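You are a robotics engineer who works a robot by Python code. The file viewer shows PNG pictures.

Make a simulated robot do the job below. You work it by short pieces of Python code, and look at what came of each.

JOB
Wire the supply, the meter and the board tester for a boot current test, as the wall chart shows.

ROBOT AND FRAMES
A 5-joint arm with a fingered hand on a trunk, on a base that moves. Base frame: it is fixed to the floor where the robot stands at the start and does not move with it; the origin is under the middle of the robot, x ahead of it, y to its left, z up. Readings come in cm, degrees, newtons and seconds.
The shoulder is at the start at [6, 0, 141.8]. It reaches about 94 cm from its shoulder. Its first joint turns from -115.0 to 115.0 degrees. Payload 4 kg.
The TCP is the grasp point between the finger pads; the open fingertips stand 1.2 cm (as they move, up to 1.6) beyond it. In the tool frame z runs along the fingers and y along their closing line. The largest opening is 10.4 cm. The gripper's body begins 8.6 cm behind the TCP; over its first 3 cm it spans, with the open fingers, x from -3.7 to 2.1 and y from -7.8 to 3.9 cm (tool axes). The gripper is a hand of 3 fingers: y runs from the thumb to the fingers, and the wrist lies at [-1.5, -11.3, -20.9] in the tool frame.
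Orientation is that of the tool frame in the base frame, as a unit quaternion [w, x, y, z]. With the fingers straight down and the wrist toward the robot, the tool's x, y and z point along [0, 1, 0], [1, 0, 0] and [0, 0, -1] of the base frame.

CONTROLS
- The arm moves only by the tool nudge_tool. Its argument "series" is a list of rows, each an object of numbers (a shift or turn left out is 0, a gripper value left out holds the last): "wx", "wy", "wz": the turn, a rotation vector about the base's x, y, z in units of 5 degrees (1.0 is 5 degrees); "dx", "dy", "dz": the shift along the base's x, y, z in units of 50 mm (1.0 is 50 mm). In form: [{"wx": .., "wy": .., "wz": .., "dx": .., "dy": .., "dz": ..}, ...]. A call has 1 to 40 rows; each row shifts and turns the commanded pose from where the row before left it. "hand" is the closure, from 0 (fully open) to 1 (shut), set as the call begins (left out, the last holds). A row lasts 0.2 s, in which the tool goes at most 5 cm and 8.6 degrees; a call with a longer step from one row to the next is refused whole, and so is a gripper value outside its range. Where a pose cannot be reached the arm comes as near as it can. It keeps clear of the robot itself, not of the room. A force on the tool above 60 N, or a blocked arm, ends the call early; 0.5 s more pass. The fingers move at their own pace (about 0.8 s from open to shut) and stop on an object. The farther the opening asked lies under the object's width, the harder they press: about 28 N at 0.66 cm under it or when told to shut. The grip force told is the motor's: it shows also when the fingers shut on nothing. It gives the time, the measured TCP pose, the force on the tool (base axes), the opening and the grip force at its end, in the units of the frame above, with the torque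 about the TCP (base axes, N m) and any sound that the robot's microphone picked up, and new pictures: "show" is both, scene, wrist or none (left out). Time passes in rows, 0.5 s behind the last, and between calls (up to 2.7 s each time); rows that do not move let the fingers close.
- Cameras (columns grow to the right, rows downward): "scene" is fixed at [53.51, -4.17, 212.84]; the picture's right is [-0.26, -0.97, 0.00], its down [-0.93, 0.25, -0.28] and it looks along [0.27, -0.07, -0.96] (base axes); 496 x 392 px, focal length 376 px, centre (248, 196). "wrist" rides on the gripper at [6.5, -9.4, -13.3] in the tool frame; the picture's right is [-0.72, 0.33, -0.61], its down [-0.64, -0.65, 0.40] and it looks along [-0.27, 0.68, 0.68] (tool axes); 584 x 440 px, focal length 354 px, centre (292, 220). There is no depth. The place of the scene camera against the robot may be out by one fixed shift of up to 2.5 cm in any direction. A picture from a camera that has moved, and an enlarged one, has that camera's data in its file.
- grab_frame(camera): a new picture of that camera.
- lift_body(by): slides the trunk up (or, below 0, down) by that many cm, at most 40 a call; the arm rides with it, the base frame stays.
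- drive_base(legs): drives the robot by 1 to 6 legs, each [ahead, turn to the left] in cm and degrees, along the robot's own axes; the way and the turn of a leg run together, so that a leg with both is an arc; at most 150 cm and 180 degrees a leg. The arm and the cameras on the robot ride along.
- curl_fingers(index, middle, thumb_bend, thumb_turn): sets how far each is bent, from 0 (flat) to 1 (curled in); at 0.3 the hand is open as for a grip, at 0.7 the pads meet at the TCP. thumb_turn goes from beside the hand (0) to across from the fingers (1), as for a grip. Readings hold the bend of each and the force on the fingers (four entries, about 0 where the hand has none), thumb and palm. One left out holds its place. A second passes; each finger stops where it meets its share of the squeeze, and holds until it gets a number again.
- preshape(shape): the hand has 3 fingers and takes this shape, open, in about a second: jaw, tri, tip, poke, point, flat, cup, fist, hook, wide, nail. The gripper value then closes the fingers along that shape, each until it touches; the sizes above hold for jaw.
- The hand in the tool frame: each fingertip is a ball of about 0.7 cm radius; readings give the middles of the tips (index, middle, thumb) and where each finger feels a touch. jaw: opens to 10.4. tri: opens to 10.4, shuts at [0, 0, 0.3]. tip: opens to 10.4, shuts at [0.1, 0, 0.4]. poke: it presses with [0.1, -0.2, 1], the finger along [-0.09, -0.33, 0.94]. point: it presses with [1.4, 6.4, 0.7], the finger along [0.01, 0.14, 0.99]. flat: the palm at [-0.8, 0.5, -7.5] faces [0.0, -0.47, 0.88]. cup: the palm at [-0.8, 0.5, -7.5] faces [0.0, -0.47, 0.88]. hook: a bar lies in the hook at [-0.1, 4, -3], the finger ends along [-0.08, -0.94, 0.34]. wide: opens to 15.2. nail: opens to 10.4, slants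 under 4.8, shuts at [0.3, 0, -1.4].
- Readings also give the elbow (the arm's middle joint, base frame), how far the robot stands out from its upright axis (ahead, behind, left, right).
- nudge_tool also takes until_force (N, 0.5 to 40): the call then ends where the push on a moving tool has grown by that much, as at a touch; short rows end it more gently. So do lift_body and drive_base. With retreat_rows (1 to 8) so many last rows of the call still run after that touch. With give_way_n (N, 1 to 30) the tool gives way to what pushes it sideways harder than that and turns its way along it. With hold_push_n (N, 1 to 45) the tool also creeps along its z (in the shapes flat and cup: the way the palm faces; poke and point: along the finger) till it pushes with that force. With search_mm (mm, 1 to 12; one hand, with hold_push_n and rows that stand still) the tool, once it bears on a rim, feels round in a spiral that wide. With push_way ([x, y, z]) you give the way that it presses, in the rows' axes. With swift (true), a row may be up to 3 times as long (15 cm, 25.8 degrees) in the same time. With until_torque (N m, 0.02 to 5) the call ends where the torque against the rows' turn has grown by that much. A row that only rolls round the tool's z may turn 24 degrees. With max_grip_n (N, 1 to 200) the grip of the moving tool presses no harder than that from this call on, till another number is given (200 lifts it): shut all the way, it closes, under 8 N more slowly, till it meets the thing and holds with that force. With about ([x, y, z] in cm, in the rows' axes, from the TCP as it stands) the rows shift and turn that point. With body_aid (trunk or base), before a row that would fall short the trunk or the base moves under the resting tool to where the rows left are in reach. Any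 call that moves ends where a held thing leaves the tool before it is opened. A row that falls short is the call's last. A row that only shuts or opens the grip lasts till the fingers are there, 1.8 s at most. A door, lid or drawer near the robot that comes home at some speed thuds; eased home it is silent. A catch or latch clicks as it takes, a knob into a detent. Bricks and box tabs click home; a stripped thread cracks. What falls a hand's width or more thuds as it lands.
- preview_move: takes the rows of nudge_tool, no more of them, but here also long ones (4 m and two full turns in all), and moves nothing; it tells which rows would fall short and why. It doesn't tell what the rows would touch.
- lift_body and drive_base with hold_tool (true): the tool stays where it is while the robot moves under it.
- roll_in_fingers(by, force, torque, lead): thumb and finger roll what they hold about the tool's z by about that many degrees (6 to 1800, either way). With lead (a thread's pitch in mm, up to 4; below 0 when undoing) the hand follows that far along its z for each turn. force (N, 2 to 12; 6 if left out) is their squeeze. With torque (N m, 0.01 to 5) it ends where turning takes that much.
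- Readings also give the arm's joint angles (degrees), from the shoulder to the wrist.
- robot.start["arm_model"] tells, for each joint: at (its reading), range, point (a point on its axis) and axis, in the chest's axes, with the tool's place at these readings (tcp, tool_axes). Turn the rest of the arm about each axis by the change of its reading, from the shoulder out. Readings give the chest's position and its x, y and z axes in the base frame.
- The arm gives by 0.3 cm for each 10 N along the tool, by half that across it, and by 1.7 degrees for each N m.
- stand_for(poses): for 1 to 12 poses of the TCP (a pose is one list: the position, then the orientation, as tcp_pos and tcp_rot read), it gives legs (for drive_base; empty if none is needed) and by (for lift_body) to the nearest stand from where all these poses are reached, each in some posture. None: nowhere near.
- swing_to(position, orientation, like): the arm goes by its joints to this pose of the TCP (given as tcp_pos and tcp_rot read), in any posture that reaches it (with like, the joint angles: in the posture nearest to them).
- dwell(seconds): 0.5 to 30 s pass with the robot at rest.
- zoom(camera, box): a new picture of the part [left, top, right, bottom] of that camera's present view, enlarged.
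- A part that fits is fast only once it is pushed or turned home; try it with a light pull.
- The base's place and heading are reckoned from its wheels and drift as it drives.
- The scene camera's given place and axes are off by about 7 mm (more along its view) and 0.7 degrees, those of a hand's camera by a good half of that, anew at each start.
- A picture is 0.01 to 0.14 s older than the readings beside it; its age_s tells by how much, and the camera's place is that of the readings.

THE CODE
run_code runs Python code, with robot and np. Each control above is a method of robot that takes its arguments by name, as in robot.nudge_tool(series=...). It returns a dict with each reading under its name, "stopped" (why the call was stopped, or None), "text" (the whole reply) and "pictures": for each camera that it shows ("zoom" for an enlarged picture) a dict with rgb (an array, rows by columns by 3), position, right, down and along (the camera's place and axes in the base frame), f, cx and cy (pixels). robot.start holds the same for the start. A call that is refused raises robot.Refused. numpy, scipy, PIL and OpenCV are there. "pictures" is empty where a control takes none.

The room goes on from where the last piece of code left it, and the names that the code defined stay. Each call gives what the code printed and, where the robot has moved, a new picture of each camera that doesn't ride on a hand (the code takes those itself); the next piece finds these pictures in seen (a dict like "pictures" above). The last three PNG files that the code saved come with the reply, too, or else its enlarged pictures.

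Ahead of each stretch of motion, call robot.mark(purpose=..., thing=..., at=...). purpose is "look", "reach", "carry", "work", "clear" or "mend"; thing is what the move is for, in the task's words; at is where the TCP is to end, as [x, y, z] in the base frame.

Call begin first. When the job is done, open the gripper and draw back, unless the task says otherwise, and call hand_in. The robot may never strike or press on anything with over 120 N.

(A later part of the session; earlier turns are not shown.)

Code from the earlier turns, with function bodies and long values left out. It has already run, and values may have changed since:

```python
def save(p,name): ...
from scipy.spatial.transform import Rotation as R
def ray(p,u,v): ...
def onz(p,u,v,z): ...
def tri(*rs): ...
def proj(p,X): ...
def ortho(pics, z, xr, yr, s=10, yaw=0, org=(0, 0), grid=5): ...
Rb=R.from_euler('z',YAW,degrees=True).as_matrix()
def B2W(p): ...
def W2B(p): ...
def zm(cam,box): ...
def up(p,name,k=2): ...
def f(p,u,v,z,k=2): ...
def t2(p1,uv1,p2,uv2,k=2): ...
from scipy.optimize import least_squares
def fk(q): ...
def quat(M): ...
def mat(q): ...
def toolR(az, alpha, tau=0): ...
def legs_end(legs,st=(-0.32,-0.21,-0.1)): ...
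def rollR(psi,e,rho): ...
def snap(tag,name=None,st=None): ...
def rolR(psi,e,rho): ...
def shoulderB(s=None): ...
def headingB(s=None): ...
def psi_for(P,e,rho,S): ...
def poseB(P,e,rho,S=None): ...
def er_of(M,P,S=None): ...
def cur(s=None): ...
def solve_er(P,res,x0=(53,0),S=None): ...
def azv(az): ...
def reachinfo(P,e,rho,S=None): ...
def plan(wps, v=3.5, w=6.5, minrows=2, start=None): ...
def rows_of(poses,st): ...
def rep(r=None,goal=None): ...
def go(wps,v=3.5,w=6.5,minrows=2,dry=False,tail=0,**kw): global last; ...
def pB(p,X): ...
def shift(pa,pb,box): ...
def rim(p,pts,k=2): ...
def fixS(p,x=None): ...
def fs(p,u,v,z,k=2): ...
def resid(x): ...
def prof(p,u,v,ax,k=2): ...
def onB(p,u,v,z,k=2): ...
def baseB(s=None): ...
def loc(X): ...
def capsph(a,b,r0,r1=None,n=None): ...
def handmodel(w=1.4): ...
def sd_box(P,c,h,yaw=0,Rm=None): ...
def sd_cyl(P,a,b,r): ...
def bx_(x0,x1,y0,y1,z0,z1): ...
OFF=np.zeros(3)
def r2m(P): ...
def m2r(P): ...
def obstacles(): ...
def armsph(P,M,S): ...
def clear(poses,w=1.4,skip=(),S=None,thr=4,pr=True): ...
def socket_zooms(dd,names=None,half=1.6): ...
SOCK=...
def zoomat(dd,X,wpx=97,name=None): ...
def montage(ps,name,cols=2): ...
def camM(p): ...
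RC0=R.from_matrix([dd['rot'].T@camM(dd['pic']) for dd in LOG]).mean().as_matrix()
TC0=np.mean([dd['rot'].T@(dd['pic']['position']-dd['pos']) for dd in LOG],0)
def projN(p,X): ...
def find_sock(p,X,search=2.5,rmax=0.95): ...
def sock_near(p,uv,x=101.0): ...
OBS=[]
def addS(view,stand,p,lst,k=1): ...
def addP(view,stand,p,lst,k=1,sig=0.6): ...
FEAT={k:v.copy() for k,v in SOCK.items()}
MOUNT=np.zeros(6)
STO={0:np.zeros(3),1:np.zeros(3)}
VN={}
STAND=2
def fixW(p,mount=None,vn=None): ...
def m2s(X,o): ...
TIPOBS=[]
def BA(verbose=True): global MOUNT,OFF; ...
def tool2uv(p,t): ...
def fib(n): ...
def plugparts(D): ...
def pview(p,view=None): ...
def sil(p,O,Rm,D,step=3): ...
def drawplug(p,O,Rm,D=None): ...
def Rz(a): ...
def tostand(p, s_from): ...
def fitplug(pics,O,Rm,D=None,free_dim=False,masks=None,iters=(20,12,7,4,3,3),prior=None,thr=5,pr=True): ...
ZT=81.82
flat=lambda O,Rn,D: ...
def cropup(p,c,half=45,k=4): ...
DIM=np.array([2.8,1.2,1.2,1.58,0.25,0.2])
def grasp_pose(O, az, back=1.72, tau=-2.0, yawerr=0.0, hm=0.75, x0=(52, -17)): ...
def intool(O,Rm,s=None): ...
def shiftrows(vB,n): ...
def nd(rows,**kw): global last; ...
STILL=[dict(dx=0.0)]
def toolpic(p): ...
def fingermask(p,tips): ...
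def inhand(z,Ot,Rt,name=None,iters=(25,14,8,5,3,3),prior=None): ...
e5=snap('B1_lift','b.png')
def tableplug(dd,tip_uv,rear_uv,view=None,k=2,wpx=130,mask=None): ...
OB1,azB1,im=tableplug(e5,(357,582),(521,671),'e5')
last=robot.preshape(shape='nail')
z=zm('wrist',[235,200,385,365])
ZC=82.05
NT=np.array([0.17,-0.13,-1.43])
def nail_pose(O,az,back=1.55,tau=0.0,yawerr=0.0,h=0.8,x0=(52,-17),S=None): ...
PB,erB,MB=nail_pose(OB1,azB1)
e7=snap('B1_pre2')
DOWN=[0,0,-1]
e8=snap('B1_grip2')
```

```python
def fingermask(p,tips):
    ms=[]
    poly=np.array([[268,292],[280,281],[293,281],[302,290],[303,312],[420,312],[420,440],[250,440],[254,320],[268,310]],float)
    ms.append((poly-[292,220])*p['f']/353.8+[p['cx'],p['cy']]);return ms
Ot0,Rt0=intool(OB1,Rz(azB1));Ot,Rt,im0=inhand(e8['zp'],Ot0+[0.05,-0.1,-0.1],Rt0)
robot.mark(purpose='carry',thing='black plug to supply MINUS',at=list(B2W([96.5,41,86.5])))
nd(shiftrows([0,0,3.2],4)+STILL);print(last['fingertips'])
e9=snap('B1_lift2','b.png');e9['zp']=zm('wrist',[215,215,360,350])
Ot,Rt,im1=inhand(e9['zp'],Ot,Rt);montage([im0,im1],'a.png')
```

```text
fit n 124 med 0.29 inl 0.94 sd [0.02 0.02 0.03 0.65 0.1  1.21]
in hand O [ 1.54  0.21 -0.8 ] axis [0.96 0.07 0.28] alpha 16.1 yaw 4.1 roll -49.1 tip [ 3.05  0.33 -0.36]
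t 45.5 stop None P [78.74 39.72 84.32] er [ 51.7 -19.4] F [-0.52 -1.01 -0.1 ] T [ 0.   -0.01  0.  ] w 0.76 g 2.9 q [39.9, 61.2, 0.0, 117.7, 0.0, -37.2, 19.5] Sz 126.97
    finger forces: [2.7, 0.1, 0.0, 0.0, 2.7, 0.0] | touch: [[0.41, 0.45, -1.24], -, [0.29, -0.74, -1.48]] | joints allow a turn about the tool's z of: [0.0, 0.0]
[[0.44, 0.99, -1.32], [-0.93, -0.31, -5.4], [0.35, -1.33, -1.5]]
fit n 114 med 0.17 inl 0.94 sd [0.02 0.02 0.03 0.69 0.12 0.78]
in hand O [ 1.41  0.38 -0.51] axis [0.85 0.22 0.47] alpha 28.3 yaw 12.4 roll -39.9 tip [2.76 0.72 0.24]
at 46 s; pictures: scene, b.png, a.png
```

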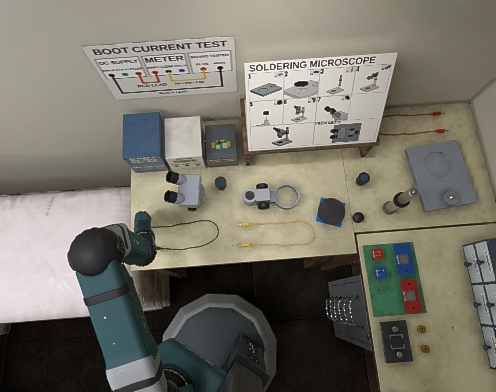

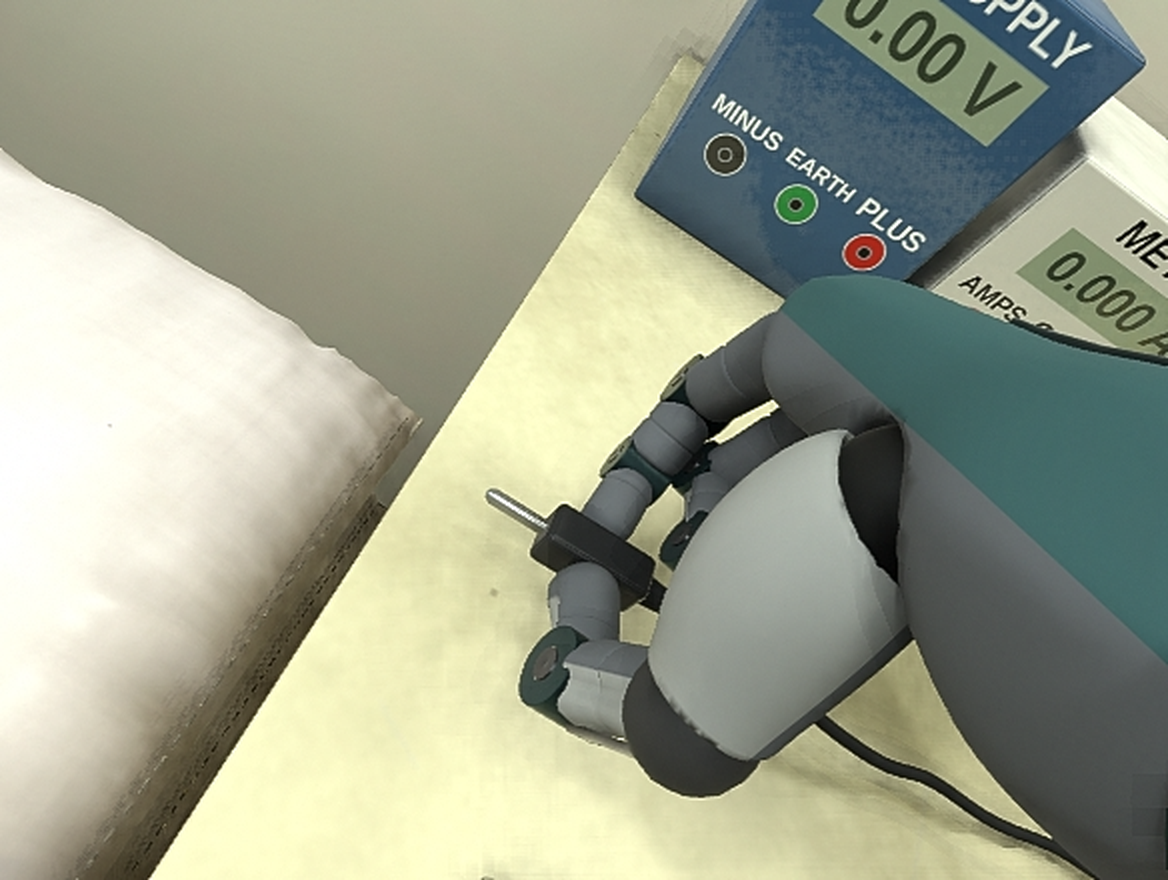

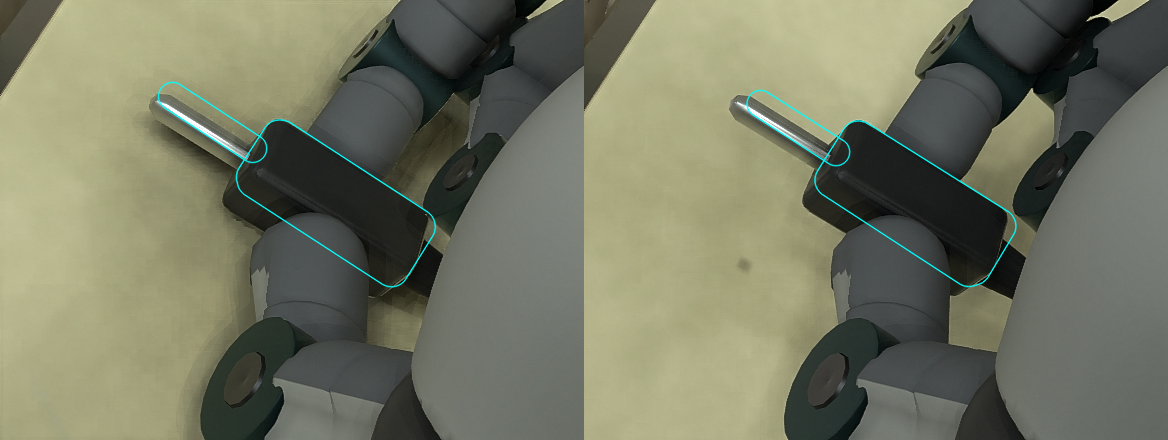

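```python
def init_inhand(z,tip,corner,tips,k=1,Rt0=None):
    # tip: centre of the pin's end cap; corner: highlight at the body's front top corner on the thumb side
    p=toolpic(z);mid=(np.array(tips[0])+np.array(tips[2]))/2
    Rt0=np.array([[.98,0,.2],[0,-1,0],[.2,0,-.98]]) if Rt0 is None else Rt0;Rt0=R.from_matrix(Rt0).as_matrix()
    def res(x):
        Rn=Rt0@R.from_rotvec(x[3:],degrees=True).as_matrix();O=x[:3]
        m=Rn.T@(mid-O)
        return np.r_[(projN(p,O+Rn@[DIM[3]-.2,0,0])-np.array(tip)/k)/1.5,(projN(p,O+Rn@[-.12,.5,.5])-np.array(corner)/k)/3,m[1]/.05,(m[2]-0.1)/.15,x[3:]/[5,8,4]]
    s=least_squares(res,[1.6,0,-1,0,0,0]);return s.x[:3],Rt0@R.from_rotvec(s.x[3:],degrees=True).as_matrix()
def gripprior(tips,Rt0):
    mid=(np.array(tips[0])+np.array(tips[2]))/2
    def pr(O,Rn,D):
        m=Rn.T@(mid-O);return np.r_[m[1]/.05,R.from_matrix(Rt0.T@Rn).as_rotvec(degrees=True)/[2,4,3]]
    return pr
Ot,Rt=init_inhand(e9['zp'],(162,107),(258,168),last['fingertips']);print(Ot,Rt)
Ot,Rt,im1=inhand(e9['zp'],Ot,Rt,'a.png',iters=(8,5,3,3),prior=gripprior(last['fingertips'],Rt))
print('tips in plug frame',[(Rt.T@(np.array(t)-Ot)).round(2) for t in last['fingertips'][::2]])
```

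```text
[ 1.67 -0.17 -1.07] [[ 0.97  0.01  0.24]
 [-0.01 -1.    0.06]
 [ 0.24 -0.06 -0.97]]
fit n 181 med 0.32 inl 0.99 sd [0.01 0.02 0.03 1.07 0.61 0.47]
in hand O [ 1.67 -0.14 -0.91] axis [ 0.99 -0.05  0.15] alpha 8.5 yaw -2.9 roll -3.1 tip [ 3.23 -0.22 -0.67]
tips in plug frame [array([-1.33, -1.05,  0.28]), array([-1.33,  1.27,  0.33])]
at 46 s; pictures: a.png
```

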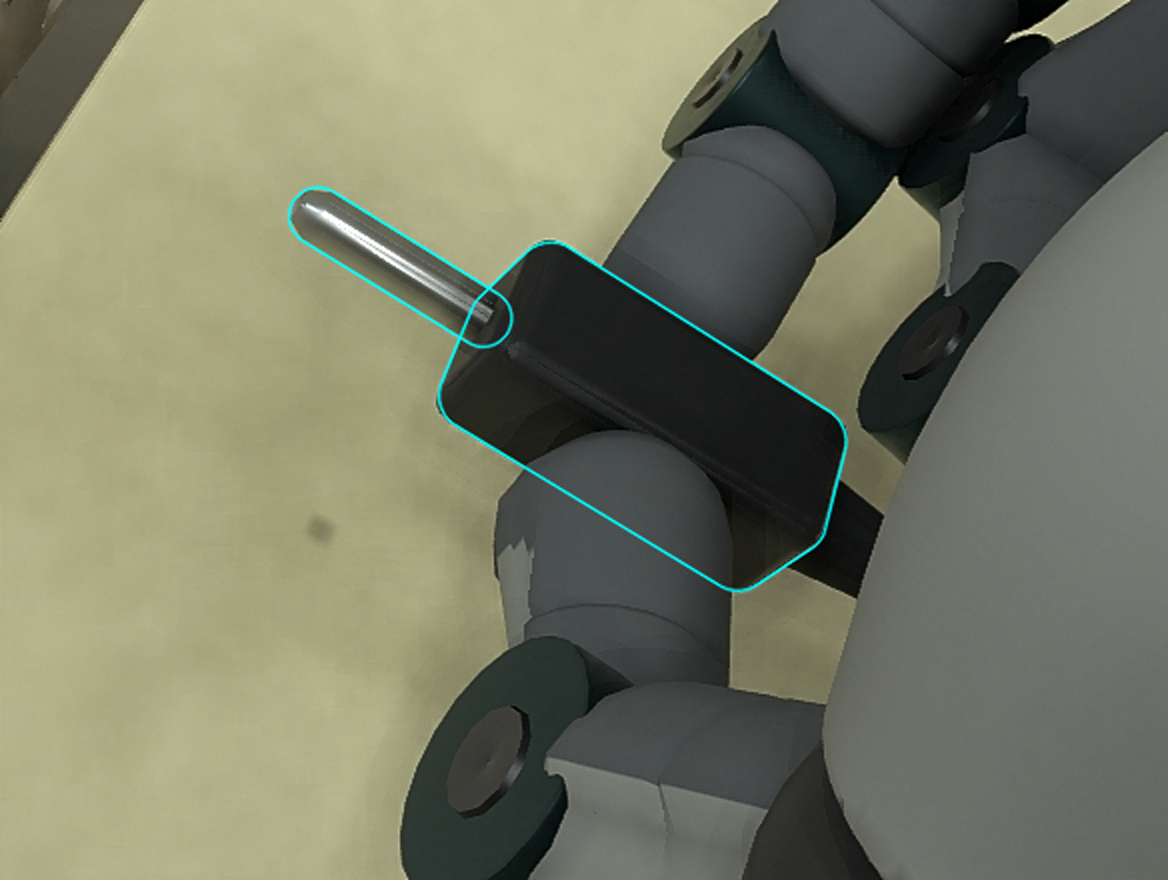

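```python
import inspect
src_BA=None
ZPRIOR=82.03
_old=BA
def BA(verbose=True):
    global MOUNT,OFF,ZT
    views=sorted({o[0] for o in OBS});stands=sorted({o[1] for o in OBS}-{1});fn=sorted({o[2] for o in OBS})
    for n in fn:
        if n not in FEAT:
            oo=[o for o in OBS if o[2]==n];rs=[ray(fixW(o[3]),*o[4]) for o in oo]
            FEAT[n]=r2m(W2B(tri(*rs)[0]) if len(rs)>1 and not n.startswith('sp') else W2B(onz(fixW(oo[0][3]),*oo[0][4],82)))
    x0=np.r_[MOUNT,np.concatenate([STO.get(s,OFF) for s in stands]),np.concatenate([VN.get(v,np.zeros(6)) for v in views]),np.concatenate([FEAT[n] for n in fn])]
    i1=6+3*len(stands);i2=i1+6*len(views)
    Cs=[camM(o[3]) for o in OBS];Mts=np.array([C@RC0.T for C in Cs]);Ps=np.array([o[3]['position'] for o in OBS])
    vi=np.array([views.index(o[0]) for o in OBS]);fi=np.array([fn.index(o[2]) for o in OBS]);si=np.array([stands.index(o[1]) if o[1]!=1 else len(stands) for o in OBS])
    K=np.array([[o[3]['f'],o[3]['cx'],o[3]['cy']] for o in OBS]);UV=np.array([o[4] for o in OBS]);SG=np.array([o[5] for o in OBS])
    F0=np.array([FEAT[n] for n in fn]);sp=[i for i,n in enumerate(fn) if n.startswith('sp')];so=[i for i,n in enumerate(fn) if n in SOCK]
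    def res(x,raw=False):
        m=x[:6];so_=np.r_[x[6:i1],0,0,0].reshape(-1,3)[si];vn=x[i1:i2].reshape(-1,6);F=x[i2:].reshape(-1,3)
        X=F[fi]-[90,20,0];a=np.radians(so_[:,2])
        X=np.stack([X[:,0]*np.cos(a)-X[:,1]*np.sin(a)+90+so_[:,0],X[:,0]*np.sin(a)+X[:,1]*np.cos(a)+20+so_[:,1],X[:,2]],1)@Rb.T
        Rc=R.from_rotvec(m[3:],degrees=True).as_matrix()@RC0
        C=R.from_rotvec(vn[vi,3:],degrees=True).as_matrix()@Mts@Rc
        q=np.einsum('nij,ni->nj',C,X-(Ps+Mts@m[:3]+vn[vi,:3]))
        e=(K[:,1:]+K[:,:1]*q[:,:2]/q[:,2:]-UV)/SG[:,None]
        if raw: return e
        et=[]
        for p,uv,tp,sg in TIPOBS:
            q=Rc.T@(np.array(tp)-TC0-m[:3]);et.extend((np.array([p['cx'],p['cy']])+p['f']*q[:2]/q[2]-uv)*q[2]/p['f']/sg)
        A=np.c_[np.ones(len(so)),F[so,1]];line=F[so,0]-A@np.linalg.lstsq(A,F[so,0],rcond=None)[0]
        return np.r_[e.ravel(),et,m[:3]/0.25,m[3:]/0.3,(x[6:i1].reshape(-1,3)/[3,3,3]).ravel(),(vn/[.04,.04,.04,.08,.08,.08]).ravel(),((F-F0)/30).ravel(),(F[sp,2]-F[sp,2].mean())/0.02,(F[sp,2].mean()-ZPRIOR)/0.06,(F[so,2]-F[so,2].mean())/0.02,line/0.03]
    s=least_squares(res,x0,loss='soft_l1',f_scale=2.0,x_scale='jac');x=s.x
    MOUNT=x[:6]
    for i,k in enumerate(stands): STO[k]=x[6+3*i:9+3*i]
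    for i,v in enumerate(views): VN[v]=x[i1+6*i:i1+6*i+6]
    for i,n in enumerate(fn): FEAT[n]=x[i2+3*i:i2+3*i+3]
    OFF=STO.get(STAND,np.zeros(3));ZT=np.mean([FEAT[fn[i]][2] for i in sp])
    cov=np.linalg.pinv(s.jac.T@s.jac);sd=np.sqrt(np.diag(cov))
    if verbose:
        e=res(x,True);print('rms',np.sqrt((e**2).mean()).round(2),'bad',[(o[0],o[2],ee.round(1)) for o,ee in zip(OBS,e) if np.abs(ee).max()>2.5])
        print('mount',MOUNT,'sd',sd[:6]);print('stand',OFF)
        print({n:m2r(FEAT[n]).round(2).tolist() for n in fn if n in SOCK or verbose==2},'table z',ZT.round(2))
        print('max view noise',np.abs(x[i1:i2].reshape(-1,6)).max(0))
e9['zs']=zoomat(e9,m2r(FEAT['EARTH']),170)
def autoS(view,z,names,search=0.4):
    for n in names:
        X=m2r(FEAT[n]);p=pview(z);uv,sc,dx=find_sock(p,X,search);OBS.append((view,STAND,n,z,uv,0.25*max(1,z['f']/354/2.5)));print(view,n,uv,round(sc),dx)
autoS('e9',e9['zs'],['MINUS','EARTH','PLUS']);BA()
Ot,Rt,im1=inhand(e9['zp'],Ot,Rt,iters=(8,5,3,3),prior=gripprior(last['fingertips'],Rt))
print('tips in plug frame',[(Rt.T@(np.array(t)-Ot)).round(2) for t in last['fingertips'][::2]])
def sockaxis():
    a=m2r(FEAT['MINUS'])-m2r(FEAT['TM']);return azv(np.degrees(np.arctan2(a[1],a[0]))-90)
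def ins_pose(name,gap,dy=0,dz=0,axis=None,x0=(80,-95)):
    ax=sockaxis();T=m2r(FEAT[name])-gap*ax+np.array([-ax[1]*dy,ax[0]*dy,dz]);tip=Ot+Rt[:,0]*DIM[3];P=T-3*ax;ax2=ax if axis is None else axis
    for i in range(4):
        er,_=solve_er(P,lambda M:M@Rt[:,0]-ax2,x0);M=poseB(P,*er);P=T-M@tip
    return P,er,M
Pi,eri,Mi=ins_pose('MINUS',7,dy=0.8,dz=0.5);print(Pi,eri,reachinfo(Pi,*eri))
Pe,ere,Me=ins_pose('MINUS',-1.58);print(Pe,ere,reachinfo(Pe,*ere));clear([(Pe,Me)],1.0)
poses,_=plan([(82,41.5,87,60,-50),(*Pi,*eri)],v=2);clear(poses,1.0)
go([(82,41.5,87,60,-50),(*Pi,*eri)],v=2,dry=True);
```

```text
e9 MINUS [177.22 135.75] 946 [-0.   -0.07]
e9 EARTH [298.69 221.29] 839 [-0.01 -0.07]
e9 PLUS [415.92 303.96] 864 [-0.02 -0.06]
rms 0.33 bad []
mount [ 0.2  -0.23 -0.3   0.35  0.12  0.16] sd [0.07 0.09 0.09 0.11 0.09 0.15]
stand [-0.46  1.07  0.84]
{'AMPS': [100.1, 27.6, 86.12], 'EARTH': [99.92, 37.19, 86.12], 'MINUS': [99.86, 40.99, 86.12], 'PLUS': [99.99, 33.39, 86.12], 'TM': [100.45, 8.82, 86.12], 'TP': [100.36, 13.62, 86.12], 'VOLTS': [100.24, 20.01, 86.12]} table z 81.96
max view noise [0.04 0.03 0.03 0.05 0.14 0.06]
fit n 179 med 0.32 inl 0.99 sd [0.01 0.03 0.03 1.11 0.62 0.48]
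in hand O [ 1.73 -0.23 -1.04] axis [ 0.99 -0.05  0.15] alpha 8.7 yaw -2.8 roll -3.3 tip [ 3.29 -0.31 -0.8 ]
tips in plug frame [array([-1.37, -1.15,  0.14]), array([-1.37,  1.17,  0.18])]
[89.69 42.28 85.51] [  84.61 -110.29] {'psi': np.float64(13.8), 'wrist': array([ 85.7,  38.4, 108.7]), 'dist': np.float64(57.6), 'cam': array([ 94.6,  40.7, 102.3])}
[98.29 41.64 85.01] [  84.66 -107.92] {'psi': np.float64(11.5), 'wrist': array([ 94.3,  37.9, 108.2]), 'dist': np.float64(65.6), 'cam': array([103.2,  40.1, 101.8])}
clear {'table': (1.2, 'middle', 0), 'supply': (0.3, 'index', 0), 'meter': (3.2, 'body', 0)} n 1
clear {'table': (1.2, 'middle', 0)} n 17
17 every row is in reach
fingertips at the last pose, as now bent (base frame): [[95.9, 23.4, 86.0], [93.9, 22.4, 89.9], [96.1, 25.1, 87.6]]
at 46 s; pictures: scene, 160_zoom.png
```

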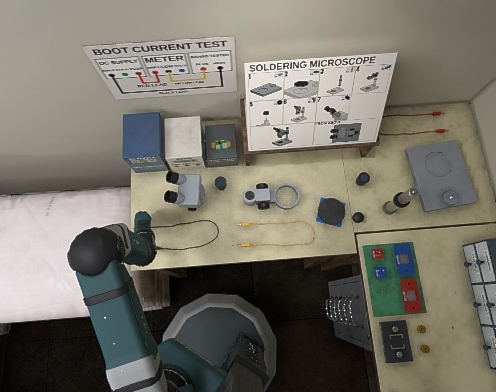

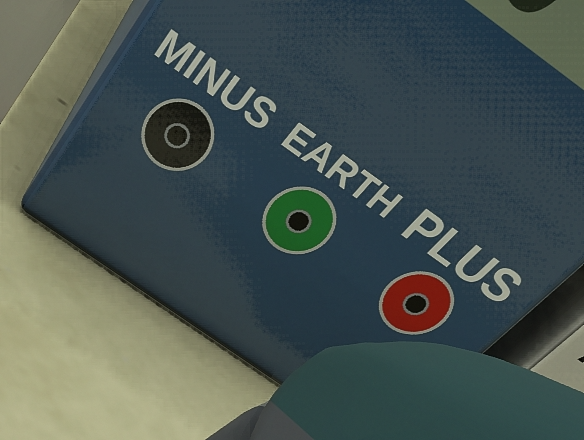

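```python
_handjaw=handmodel;SHAPE='nail'
def handmodel(w=1.4):
    H,N=_handjaw(w)
    if SHAPE!='nail': return H,N
    keep=~np.isin(N,['index','middle','thumb']);S=list(H[keep]);N=list(N[keep]);h=w/2+0.75
    def add(n,l): S.extend(l);N.extend([n]*len(l))
    add('index',capsph((0.25,h,-1.4),(0.35,h+1.8,-2.0),0.72,1.0)+capsph((0.35,h+1.8,-2.0),(0.8,h*0.6+3.6,-4.0),1.0,1.1)+capsph((0.8,h*0.6+3.6,-4.0),(1.3,2.8,-7.6),1.1,1.15))
    add('middle',capsph((-1,-0.3,-5),(-1.1,1.2,-3.4),0.8,1.0)+capsph((-1.1,1.2,-3.4),(-1.2,3.2,-4),1.0,1.1)+capsph((-1.2,3.2,-4),(-1.3,2.6,-7.6),1.1,1.3))
    add('thumb',capsph((0.2,-h,-1.45),(0.2,-h-1.9,-2.1),0.8,1.1)+capsph((0.2,-h-1.9,-2.1),(0,-h*0.5-3.6,-5),1.1,1.3)+capsph((0,-h*0.5-3.6,-5),(0,-3.8,-8),1.5,2.3))
    return np.array(S),np.array(N)
clear([(Pe,Me)],1.0);clear(poses,1.0)
go([(82,41.5,87,60,-50),(*Pi,*eri)],v=2,hand=1.0,max_grip_n=12);print(last['fingertips'])
f1=snap('B1_ins7','b.png');f1['zp']=zm('wrist',[215,215,360,350]);f1['zs']=zoomat(f1,m2r(FEAT['EARTH']),230)
Ot,Rt,im1=inhand(f1['zp'],Ot,Rt,iters=(12,8,5,3,3),prior=gripprior(last['fingertips'],Rt));montage([im1,f1['zs']],'a.png')
```

```text
clear {'table': (1.8, 'index', 0), 'supply': (0.6, 'thumb', 0), 'meter': (3.2, 'body', 0)} n 1
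clear {'table': (2.3, 'index', 16)} n 17
t 49.4 stop None P [89.61 42.25 85.65] er [  84.8 -110.1] F [-0.89 -0.68 -0.3 ] T [0.02 0.01 0.01] w 0.68 g 5.1 q [40.4, 66.9, 0.0, 80.9, 0.0, 27.0, 110.2] Sz 126.97
   err [-0.09 -0.03  0.14] [-0.08  0.14  0.16]
    finger forces: [6.0, 0.0, 0.0, 0.0, 6.0, 0.0] | touch: [[0.13, 0.38, -1.15], -, [0.12, -0.68, -1.26]] | joints allow a turn about the tool's z of: [0.0, 0.0]
[[0.3, 1.04, -1.24], [-0.85, -0.3, -5.77], [0.29, -1.3, -1.48]]
fit n 177 med 0.35 inl 0.99 sd [0.01 0.03 0.04 1.28 0.74 0.6 ]
in hand O [ 1.66 -0.23 -0.92] axis [ 0.98 -0.04  0.2 ] alpha 11.8 yaw -2.5 roll -4.7 tip [ 3.2 -0.3 -0.6]
at 49 s; pictures: scene, b.png, a.png
```

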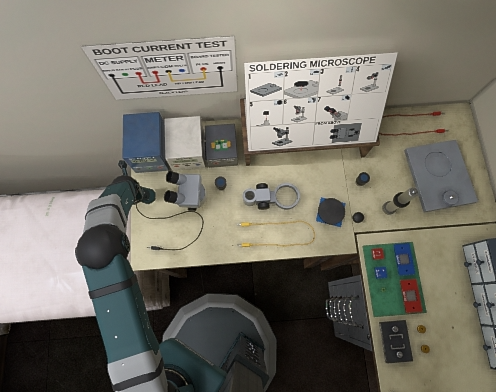

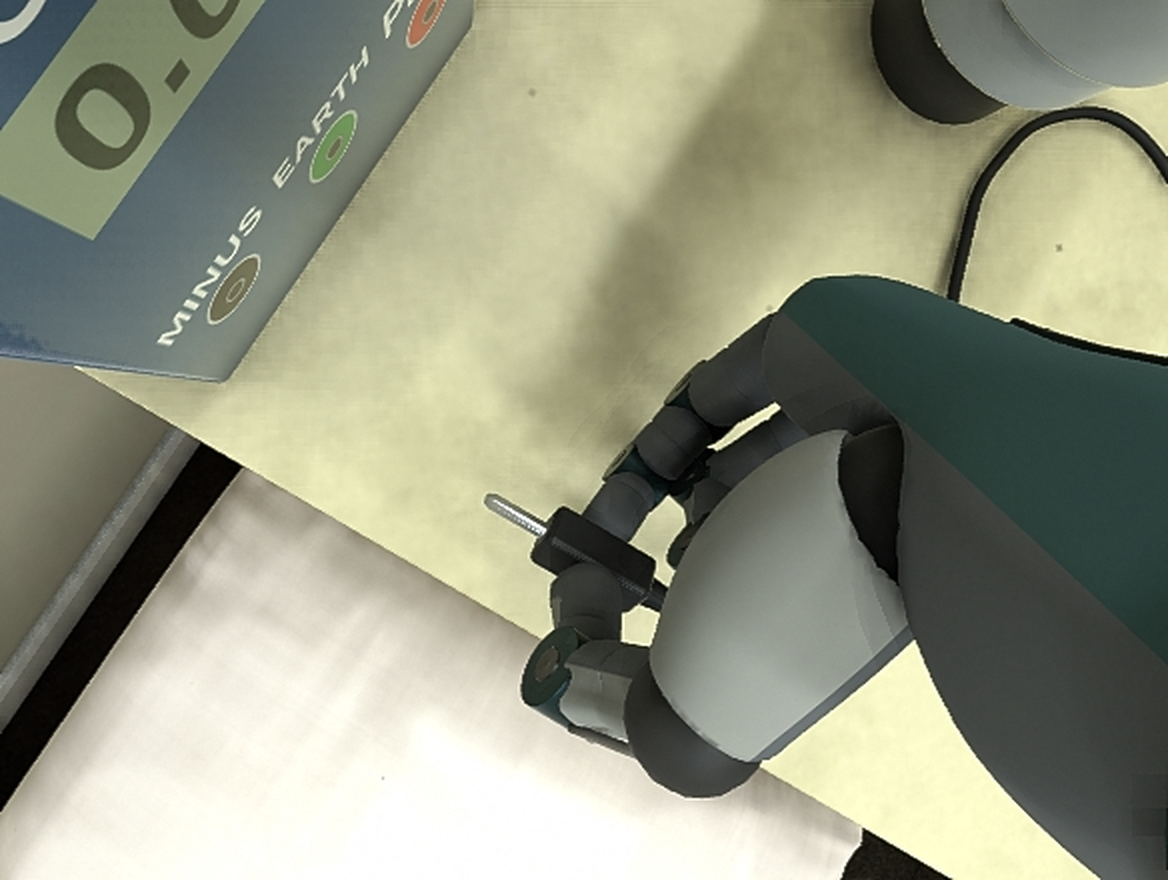

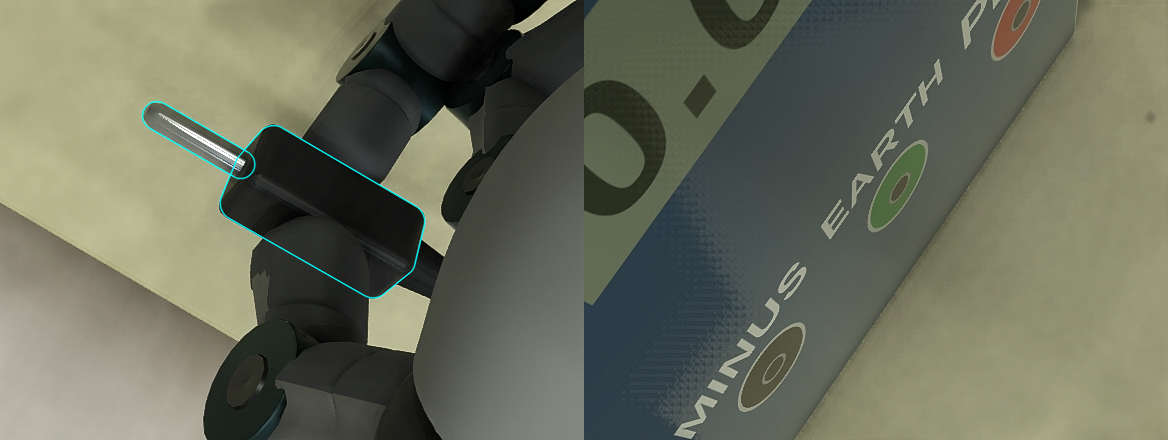

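```python
autoS('f1',f1['zs'],['MINUS','EARTH'],0.6);BA()
Ot,Rt,im1=inhand(f1['zp'],Ot,Rt,iters=(5,3,3),prior=gripprior(last['fingertips'],Rt))
print('tips in plug frame',[(Rt.T@(np.array(t)-Ot)).round(2) for t in last['fingertips'][::2]])
Pi,eri,Mi=ins_pose('MINUS',3.0)
go([(*Pi,*eri)],v=1.5,hand=1.0,max_grip_n=20,tail=2);print(last['fingertips'])
f2=snap('B1_ins3','b.png');f2['zp']=zm('wrist',[215,215,360,350]);f2['zs']=zoomat(f2,m2r(FEAT['MINUS'])+[0,-1.5,0],150)
Ot,Rt,im1=inhand(f2['zp'],Ot,Rt,iters=(12,8,5,3,3),prior=gripprior(last['fingertips'],Rt));montage([im1,f2['zs']],'a.png')
up(zm('scene',[105,140,188,206]),'c.png')
```

```text
f1 MINUS [189.5  367.72] 303 [-0.04 -0.49]
f1 EARTH [314.43 187.24] 230 [-0.12 -0.44]
rms 0.33 bad []
mount [ 0.22 -0.3  -0.33  0.36  0.1   0.19] sd [0.06 0.06 0.07 0.09 0.08 0.15]
stand [-0.46  1.07  0.89]
{'AMPS': [100.02, 27.6, 86.15], 'EARTH': [99.84, 37.19, 86.15], 'MINUS': [99.76, 40.99, 86.15], 'PLUS': [99.91, 33.39, 86.15], 'TM': [100.38, 8.82, 86.15], 'TP': [100.29, 13.62, 86.15], 'VOLTS': [100.16, 20.01, 86.15]} table z 81.98
max view noise [0.04 0.03 0.03 0.05 0.15 0.07]
fit n 181 med 0.32 inl 0.98 sd [0.01 0.03 0.03 1.32 0.75 0.65]
in hand O [ 1.65 -0.24 -0.89] axis [ 0.97 -0.03  0.23] alpha 13.0 yaw -1.7 roll -6.2 tip [ 3.19 -0.29 -0.54]
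tips in plug frame [array([-1.43, -1.23,  0.16]), array([-1.43,  1.12,  0.15])]
t 50.9 stop None P [93.95 41.33 84.93] er [  80.7 -110.2] F [ 0.18  0.64 -0.1 ] T [ 0.03 -0.   -0.01] w 0.66 g 9.0 q [41.9, 71.0, 0.0, 73.3, 0.0, 26.4, 110.4] Sz 126.97
   err [ 0.19 -0.18 -0.14] [-0.18  0.18  0.24]
    mean force: [0.07, -0.25, -0.46] | finger forces: [8.8, 0.1, 0.0, 0.0, 8.7, 0.0] | touch: [[0.09, 0.42, -0.97], -, [-0.01, -0.79, -1.17]] | joints allow a turn about the tool's z of: [0.0, 0.0]
[[0.28, 0.93, -1.32], [-0.73, -0.22, -5.8], [0.25, -1.31, -1.46]]
fit n 184 med 0.35 inl 0.99 sd [0.01 0.02 0.03 1.38 0.76 0.68]
in hand O [ 1.68 -0.24 -0.92] axis [ 0.97 -0.01  0.22] alpha 12.8 yaw -0.4 roll -6.7 tip [ 3.22 -0.26 -0.56]
at 51 s; pictures: scene, b.png, a.png, c.png
```

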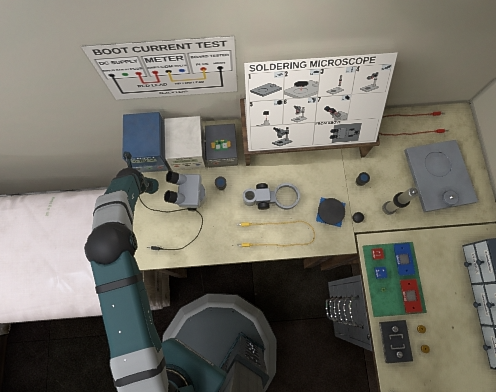

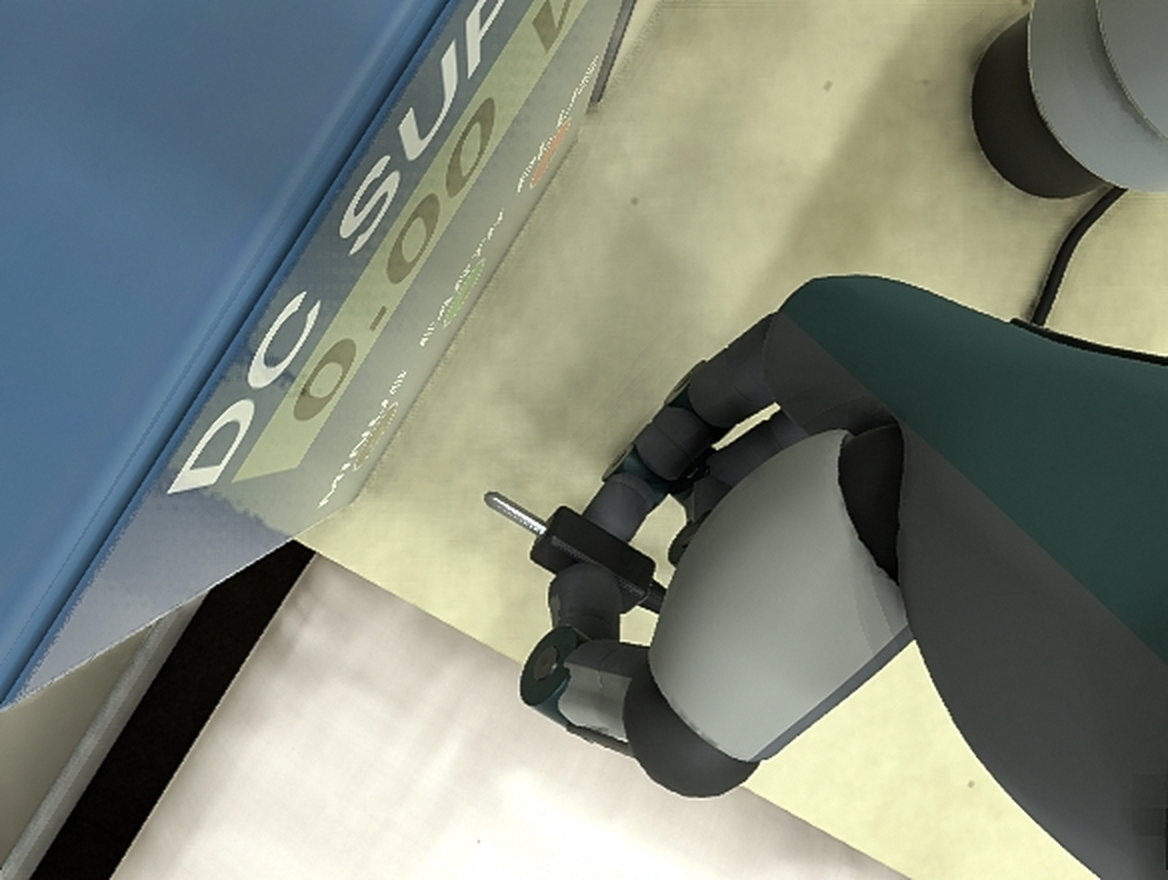

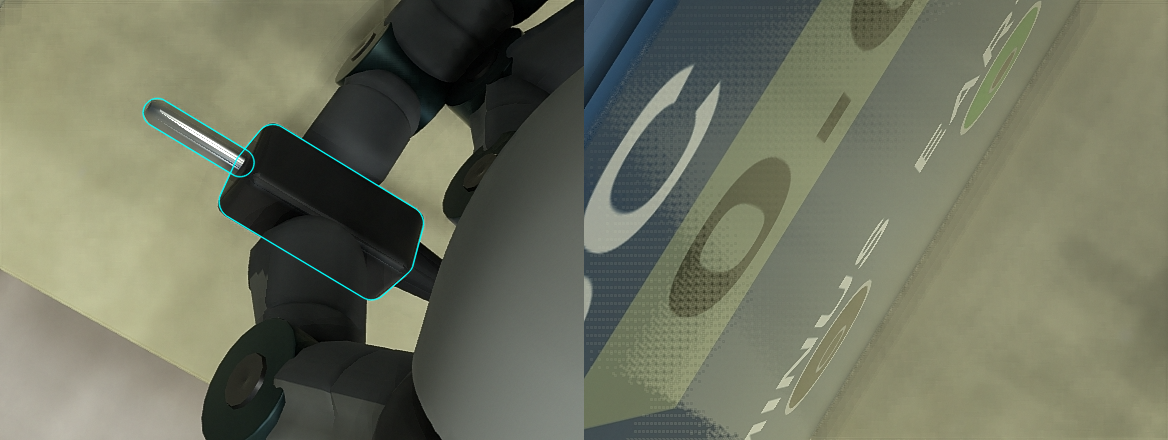

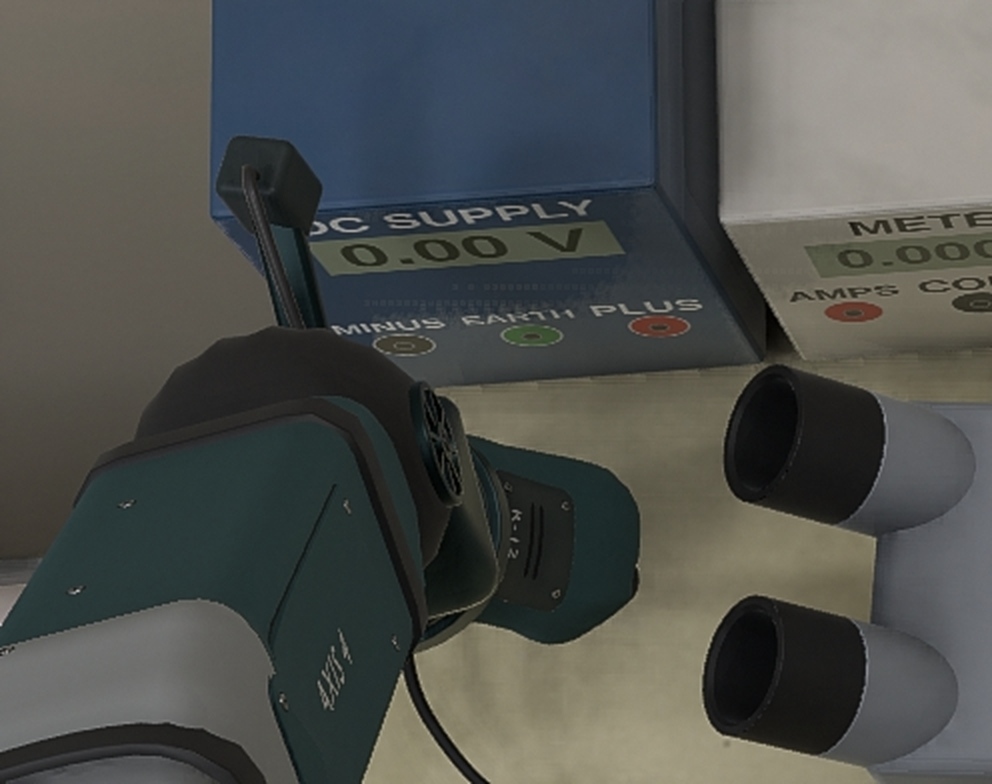

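```python
addP('f2',2,f2['zs'],dict(MINUS=(244.5,346.5),EARTH=(416.5,68.5)),1,0.6);BA()
Ot,Rt,im1=inhand(f2['zp'],Ot,Rt,iters=(5,3,3),prior=gripprior(last['fingertips'],Rt))
def pinerr(name,s=None):
    P,M=cur(s);ax=sockaxis();tip=P+M@(Ot+Rt[:,0]*DIM[3]);v=tip-m2r(FEAT[name]);a=M@Rt[:,0];lat=np.array([-ax[1],ax[0],0])
    print('pin: depth %.2f lat %.2f up %.2f | axis lat %.1f up %.1f'%(v@ax,v@lat,v[2],np.degrees(a@lat),np.degrees(a[2])));return np.array([v@ax,v@lat,v[2]])
pinerr('MINUS');print(VN['f2'],VN['f1'])
robot.mark(purpose='work',thing='black plug into supply MINUS',at=list(B2W(ins_pose('MINUS',-1.58)[0])))
Pi,eri,Mi=ins_pose('MINUS',0.45)
go([(*Pi,*eri)],v=1.0,hand=1.0,max_grip_n=30,tail=2);print(last['fingertips'])
f3=snap('B1_ins0','b.png');f3['zp']=zm('wrist',[215,215,360,350])
Ot,Rt,im1=inhand(f3['zp'],Ot,Rt,'a.png',iters=(8,5,3,3),prior=gripprior(last['fingertips'],Rt));pinerr('MINUS');
```

```text
rms 0.33 bad []
mount [ 0.24 -0.31 -0.34  0.37  0.11  0.13] sd [0.06 0.06 0.07 0.09 0.08 0.14]
stand [-0.45  1.08  0.9 ]
{'AMPS': [100.02, 27.65, 86.17], 'EARTH': [99.83, 37.24, 86.17], 'MINUS': [99.75, 41.03, 86.17], 'PLUS': [99.9, 33.44, 86.17], 'TM': [100.4, 8.87, 86.17], 'TP': [100.3, 13.67, 86.17], 'VOLTS': [100.17, 20.06, 86.17]} table z 81.99
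max view noise [0.04 0.06 0.03 0.06 0.16 0.06]
fit n 187 med 0.35 inl 0.99 sd [0.01 0.02 0.03 1.29 0.71 0.64]
in hand O [ 1.7  -0.25 -0.92] axis [ 0.97 -0.01  0.22] alpha 12.7 yaw -0.5 roll -6.5 tip [ 3.24 -0.26 -0.58]
pin: depth -2.75 lat -0.27 up -0.14 | axis lat -0.9 up -0.7
[ 0.02 -0.06  0.01 -0.06 -0.02  0.01] [-0.    0.05  0.01  0.05 -0.   -0.01]
t 52.4 stop None P [96.24 41.75 85.12] er [  79.8 -109.6] F [ 0.29  0.06 -0.2 ] T [-0.02 -0.02  0.  ] w 0.67 g 12.7 q [42.1, 73.8, 0.0, 66.8, 0.0, 29.3, 109.6] Sz 126.97
   err [-0.01  0.15  0.09] [ 0.23 -0.18 -0.46]
    mean force: [0.25, 0.19, -0.3] | finger forces: [11.2, 0.0, 0.1, 0.0, 11.0, 0.0] | touch: [[0.08, 0.4, -0.97], -, [0.15, -0.8, -1.13]] | joints allow a turn about the tool's z of: [0.0, 0.0]
[[0.28, 0.93, -1.32], [-0.73, -0.22, -5.8], [0.25, -1.29, -1.48]]
fit n 187 med 0.43 inl 0.99 sd [0.01 0.02 0.03 1.31 0.73 0.65]
in hand O [ 1.7  -0.25 -0.9 ] axis [ 0.97 -0.02  0.23] alpha 13.0 yaw -0.9 roll -6.9 tip [ 3.24 -0.27 -0.55]
pin: depth -0.46 lat 0.15 up 0.08 | axis lat 0.0 up 0.2
at 52 s; pictures: scene, b.png, a.png
```

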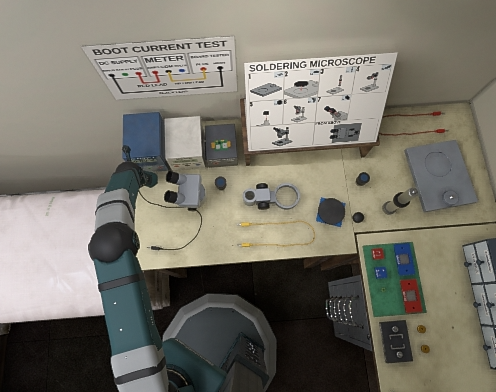

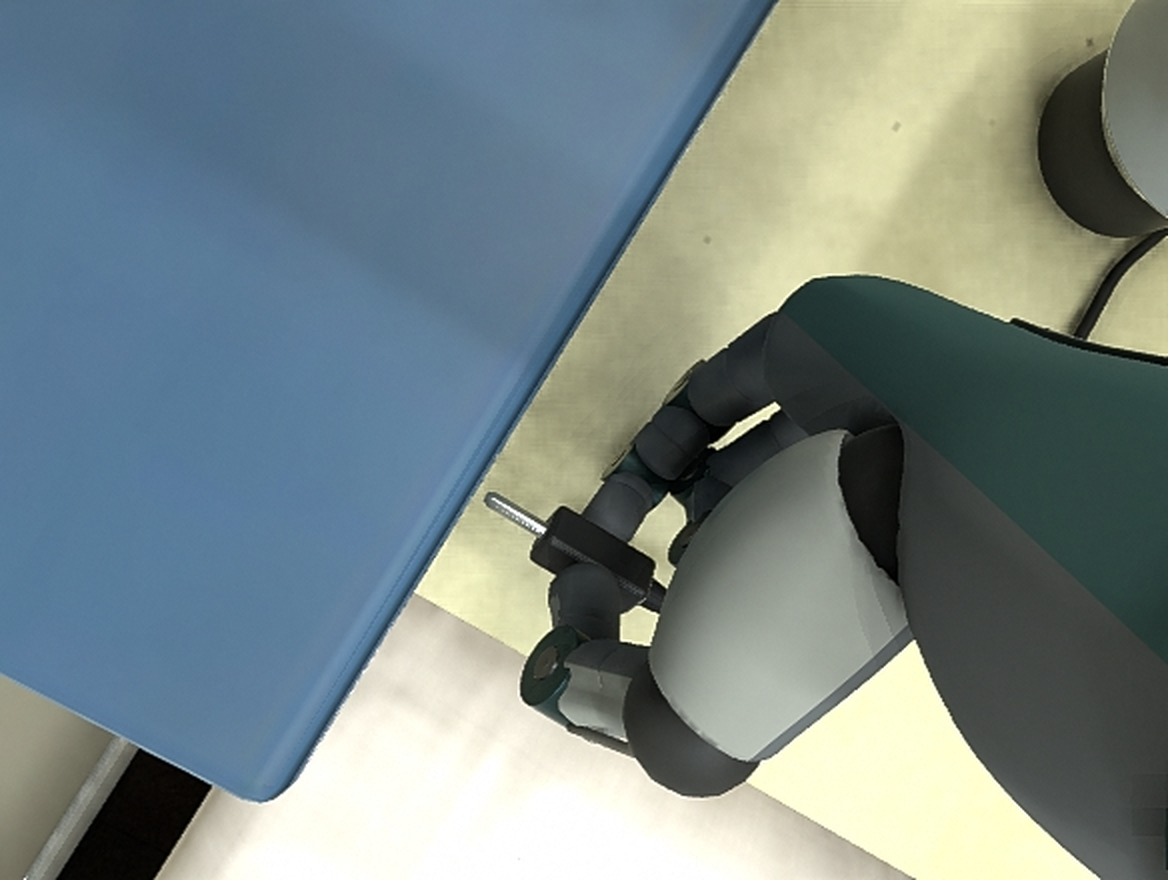

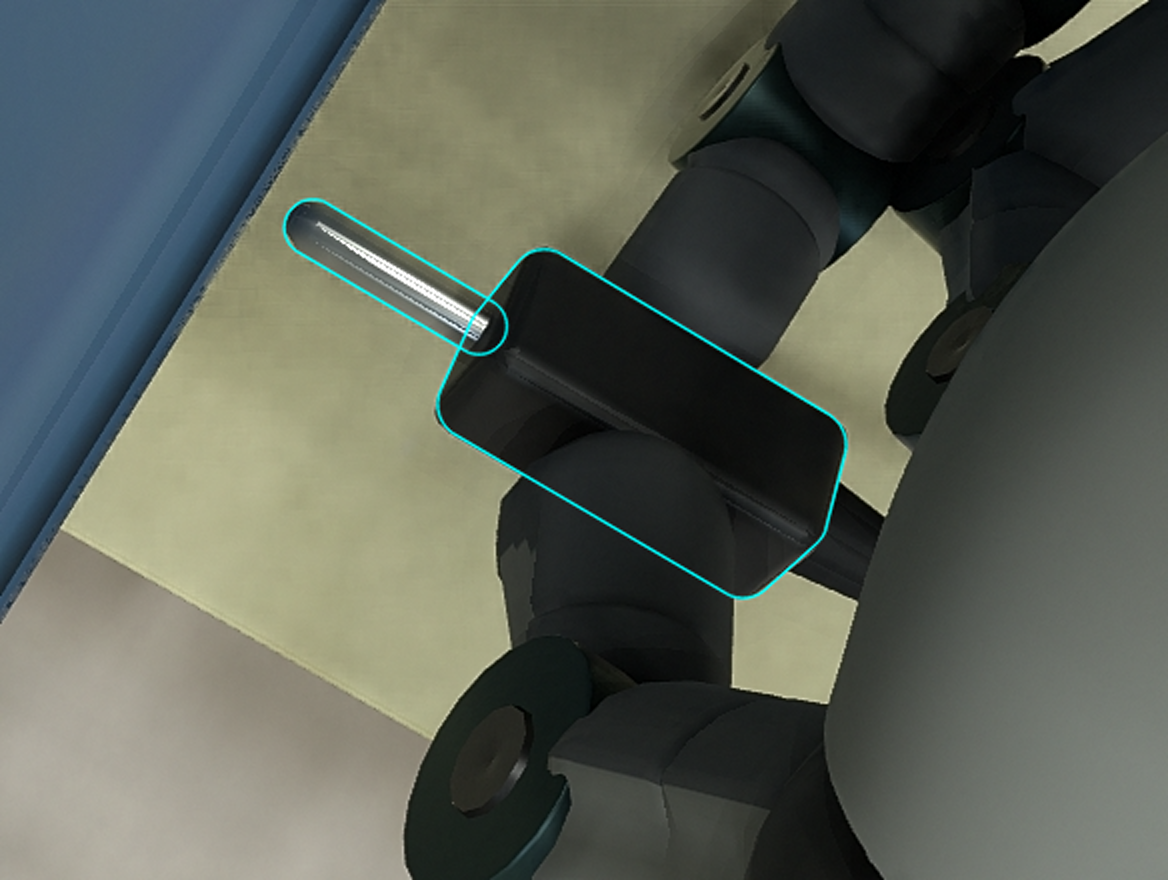

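```python
ax=sockaxis();lat=np.array([-ax[1],ax[0],0]);UP=np.array([0,0,1.])
nd(shiftrows(0.15*ax-0.12*lat-0.06*UP,2)+shiftrows(1.0*ax,10),until_force=4);pinerr('MINUS');print(last['fingertips'])
f4=snap('B1_in1');f4['zp']=zm('wrist',[215,215,360,350]);up(f4['zp'],'a.png')
```

```text
t 55.3 stop None P [97.25 41.67 85.04] er [  79.9 -109.5] F [-3.34 -0.12 -1.1 ] T [-0.01 -0.03 -0.04] w 0.61 g 28.0 q [42.5, 75.4, 0.0, 63.2, 0.0, 31.2, 109.3] Sz 126.97
    finger forces: [19.7, 0.0, 0.1, 0.0, 19.1, 0.1] | touch: [[0.01, 0.34, -0.89], -, [0.0, -0.83, -1.05]] | joints allow a turn about the tool's z of: [0.0, 0.0]
pin: depth 0.55 lat 0.05 up -0.00 | axis lat -0.1 up 0.2
[[0.39, 0.9, -1.3], [-0.73, -0.22, -5.8], [0.25, -1.29, -1.48]]
at 55 s; pictures: scene, a.png
```

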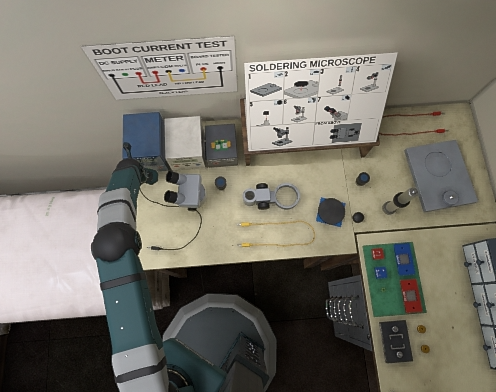

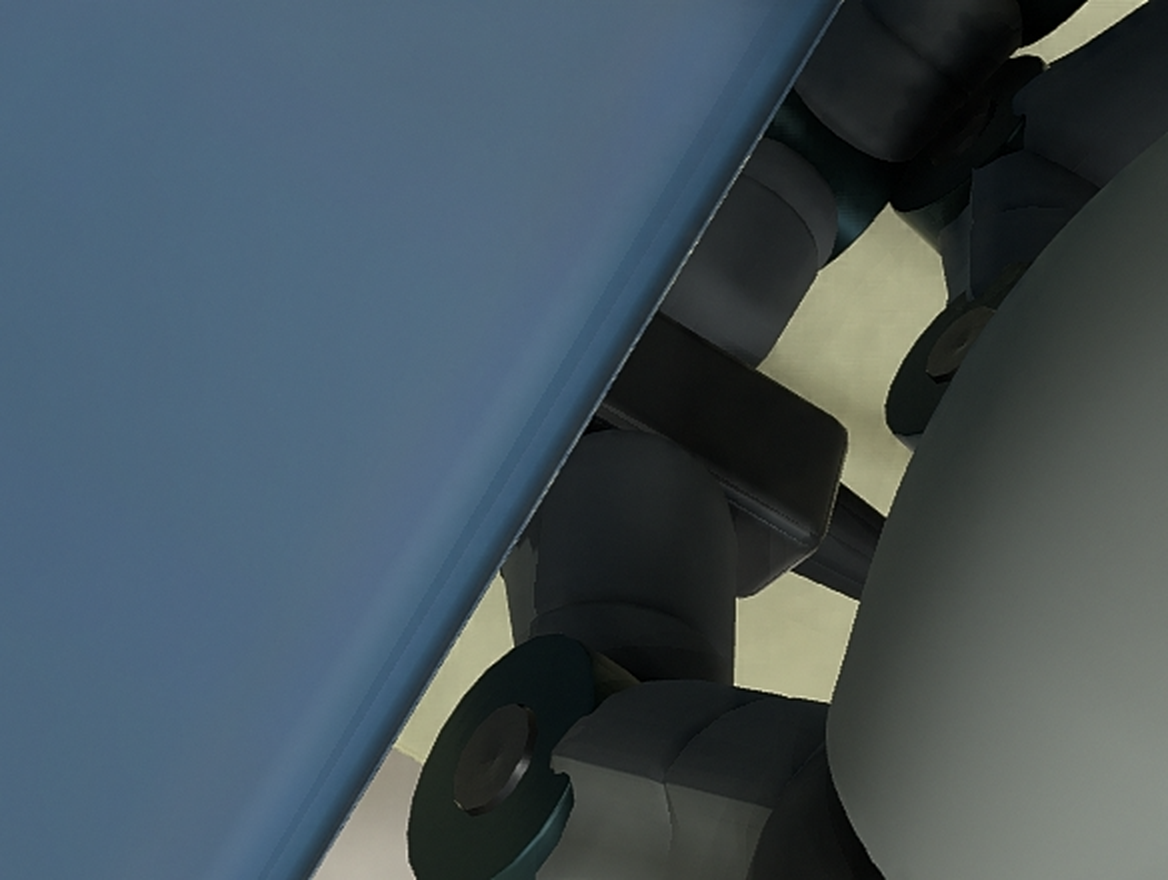

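```python
nd(shiftrows(1.5*ax,12),until_force=11);pinerr('MINUS');print(last['fingertips'])
f5=snap('B1_in2');f5['zp']=zm('wrist',[215,215,360,350]);up(f5['zp'],'a.png');up(zm('scene',[105,140,188,206]),'c.png')
```

```text
t 58.2 stop stopped in row 12: the force on the tool changed by as much as was asked; the commanded pose now lies on the row's line, as far along as the tool got P [98.17 41.48 85.1 ] er [  80.  -109.1] F [-3.91  0.79  2.  ] T [ 0.01 -0.01 -0.04] w 0.58 g 28.3 q [42.7, 76.8, 0.0, 60.1, 0.0, 33.1, 109.2] Sz 126.96
    finger forces: [24.7, 0.0, 0.1, 0.0, 26.2, 0.0] | touch: [[0.06, 0.33, -0.84], -, [-0.2, -0.79, -1.01]] | joints allow a turn about the tool's z of: [0.0, 0.0] | stopped in row 12: the force on the tool changed by as much as was asked; the commanded pose now lies on the row's line, as far along as the tool got
pin: depth 1.46 lat -0.16 up 0.05 | axis lat -0.1 up 0.1
[[0.39, 0.9, -1.3], [-0.73, -0.22, -5.8], [0.02, -1.32, -1.53]]
at 58 s; pictures: scene, a.png, c.png
```

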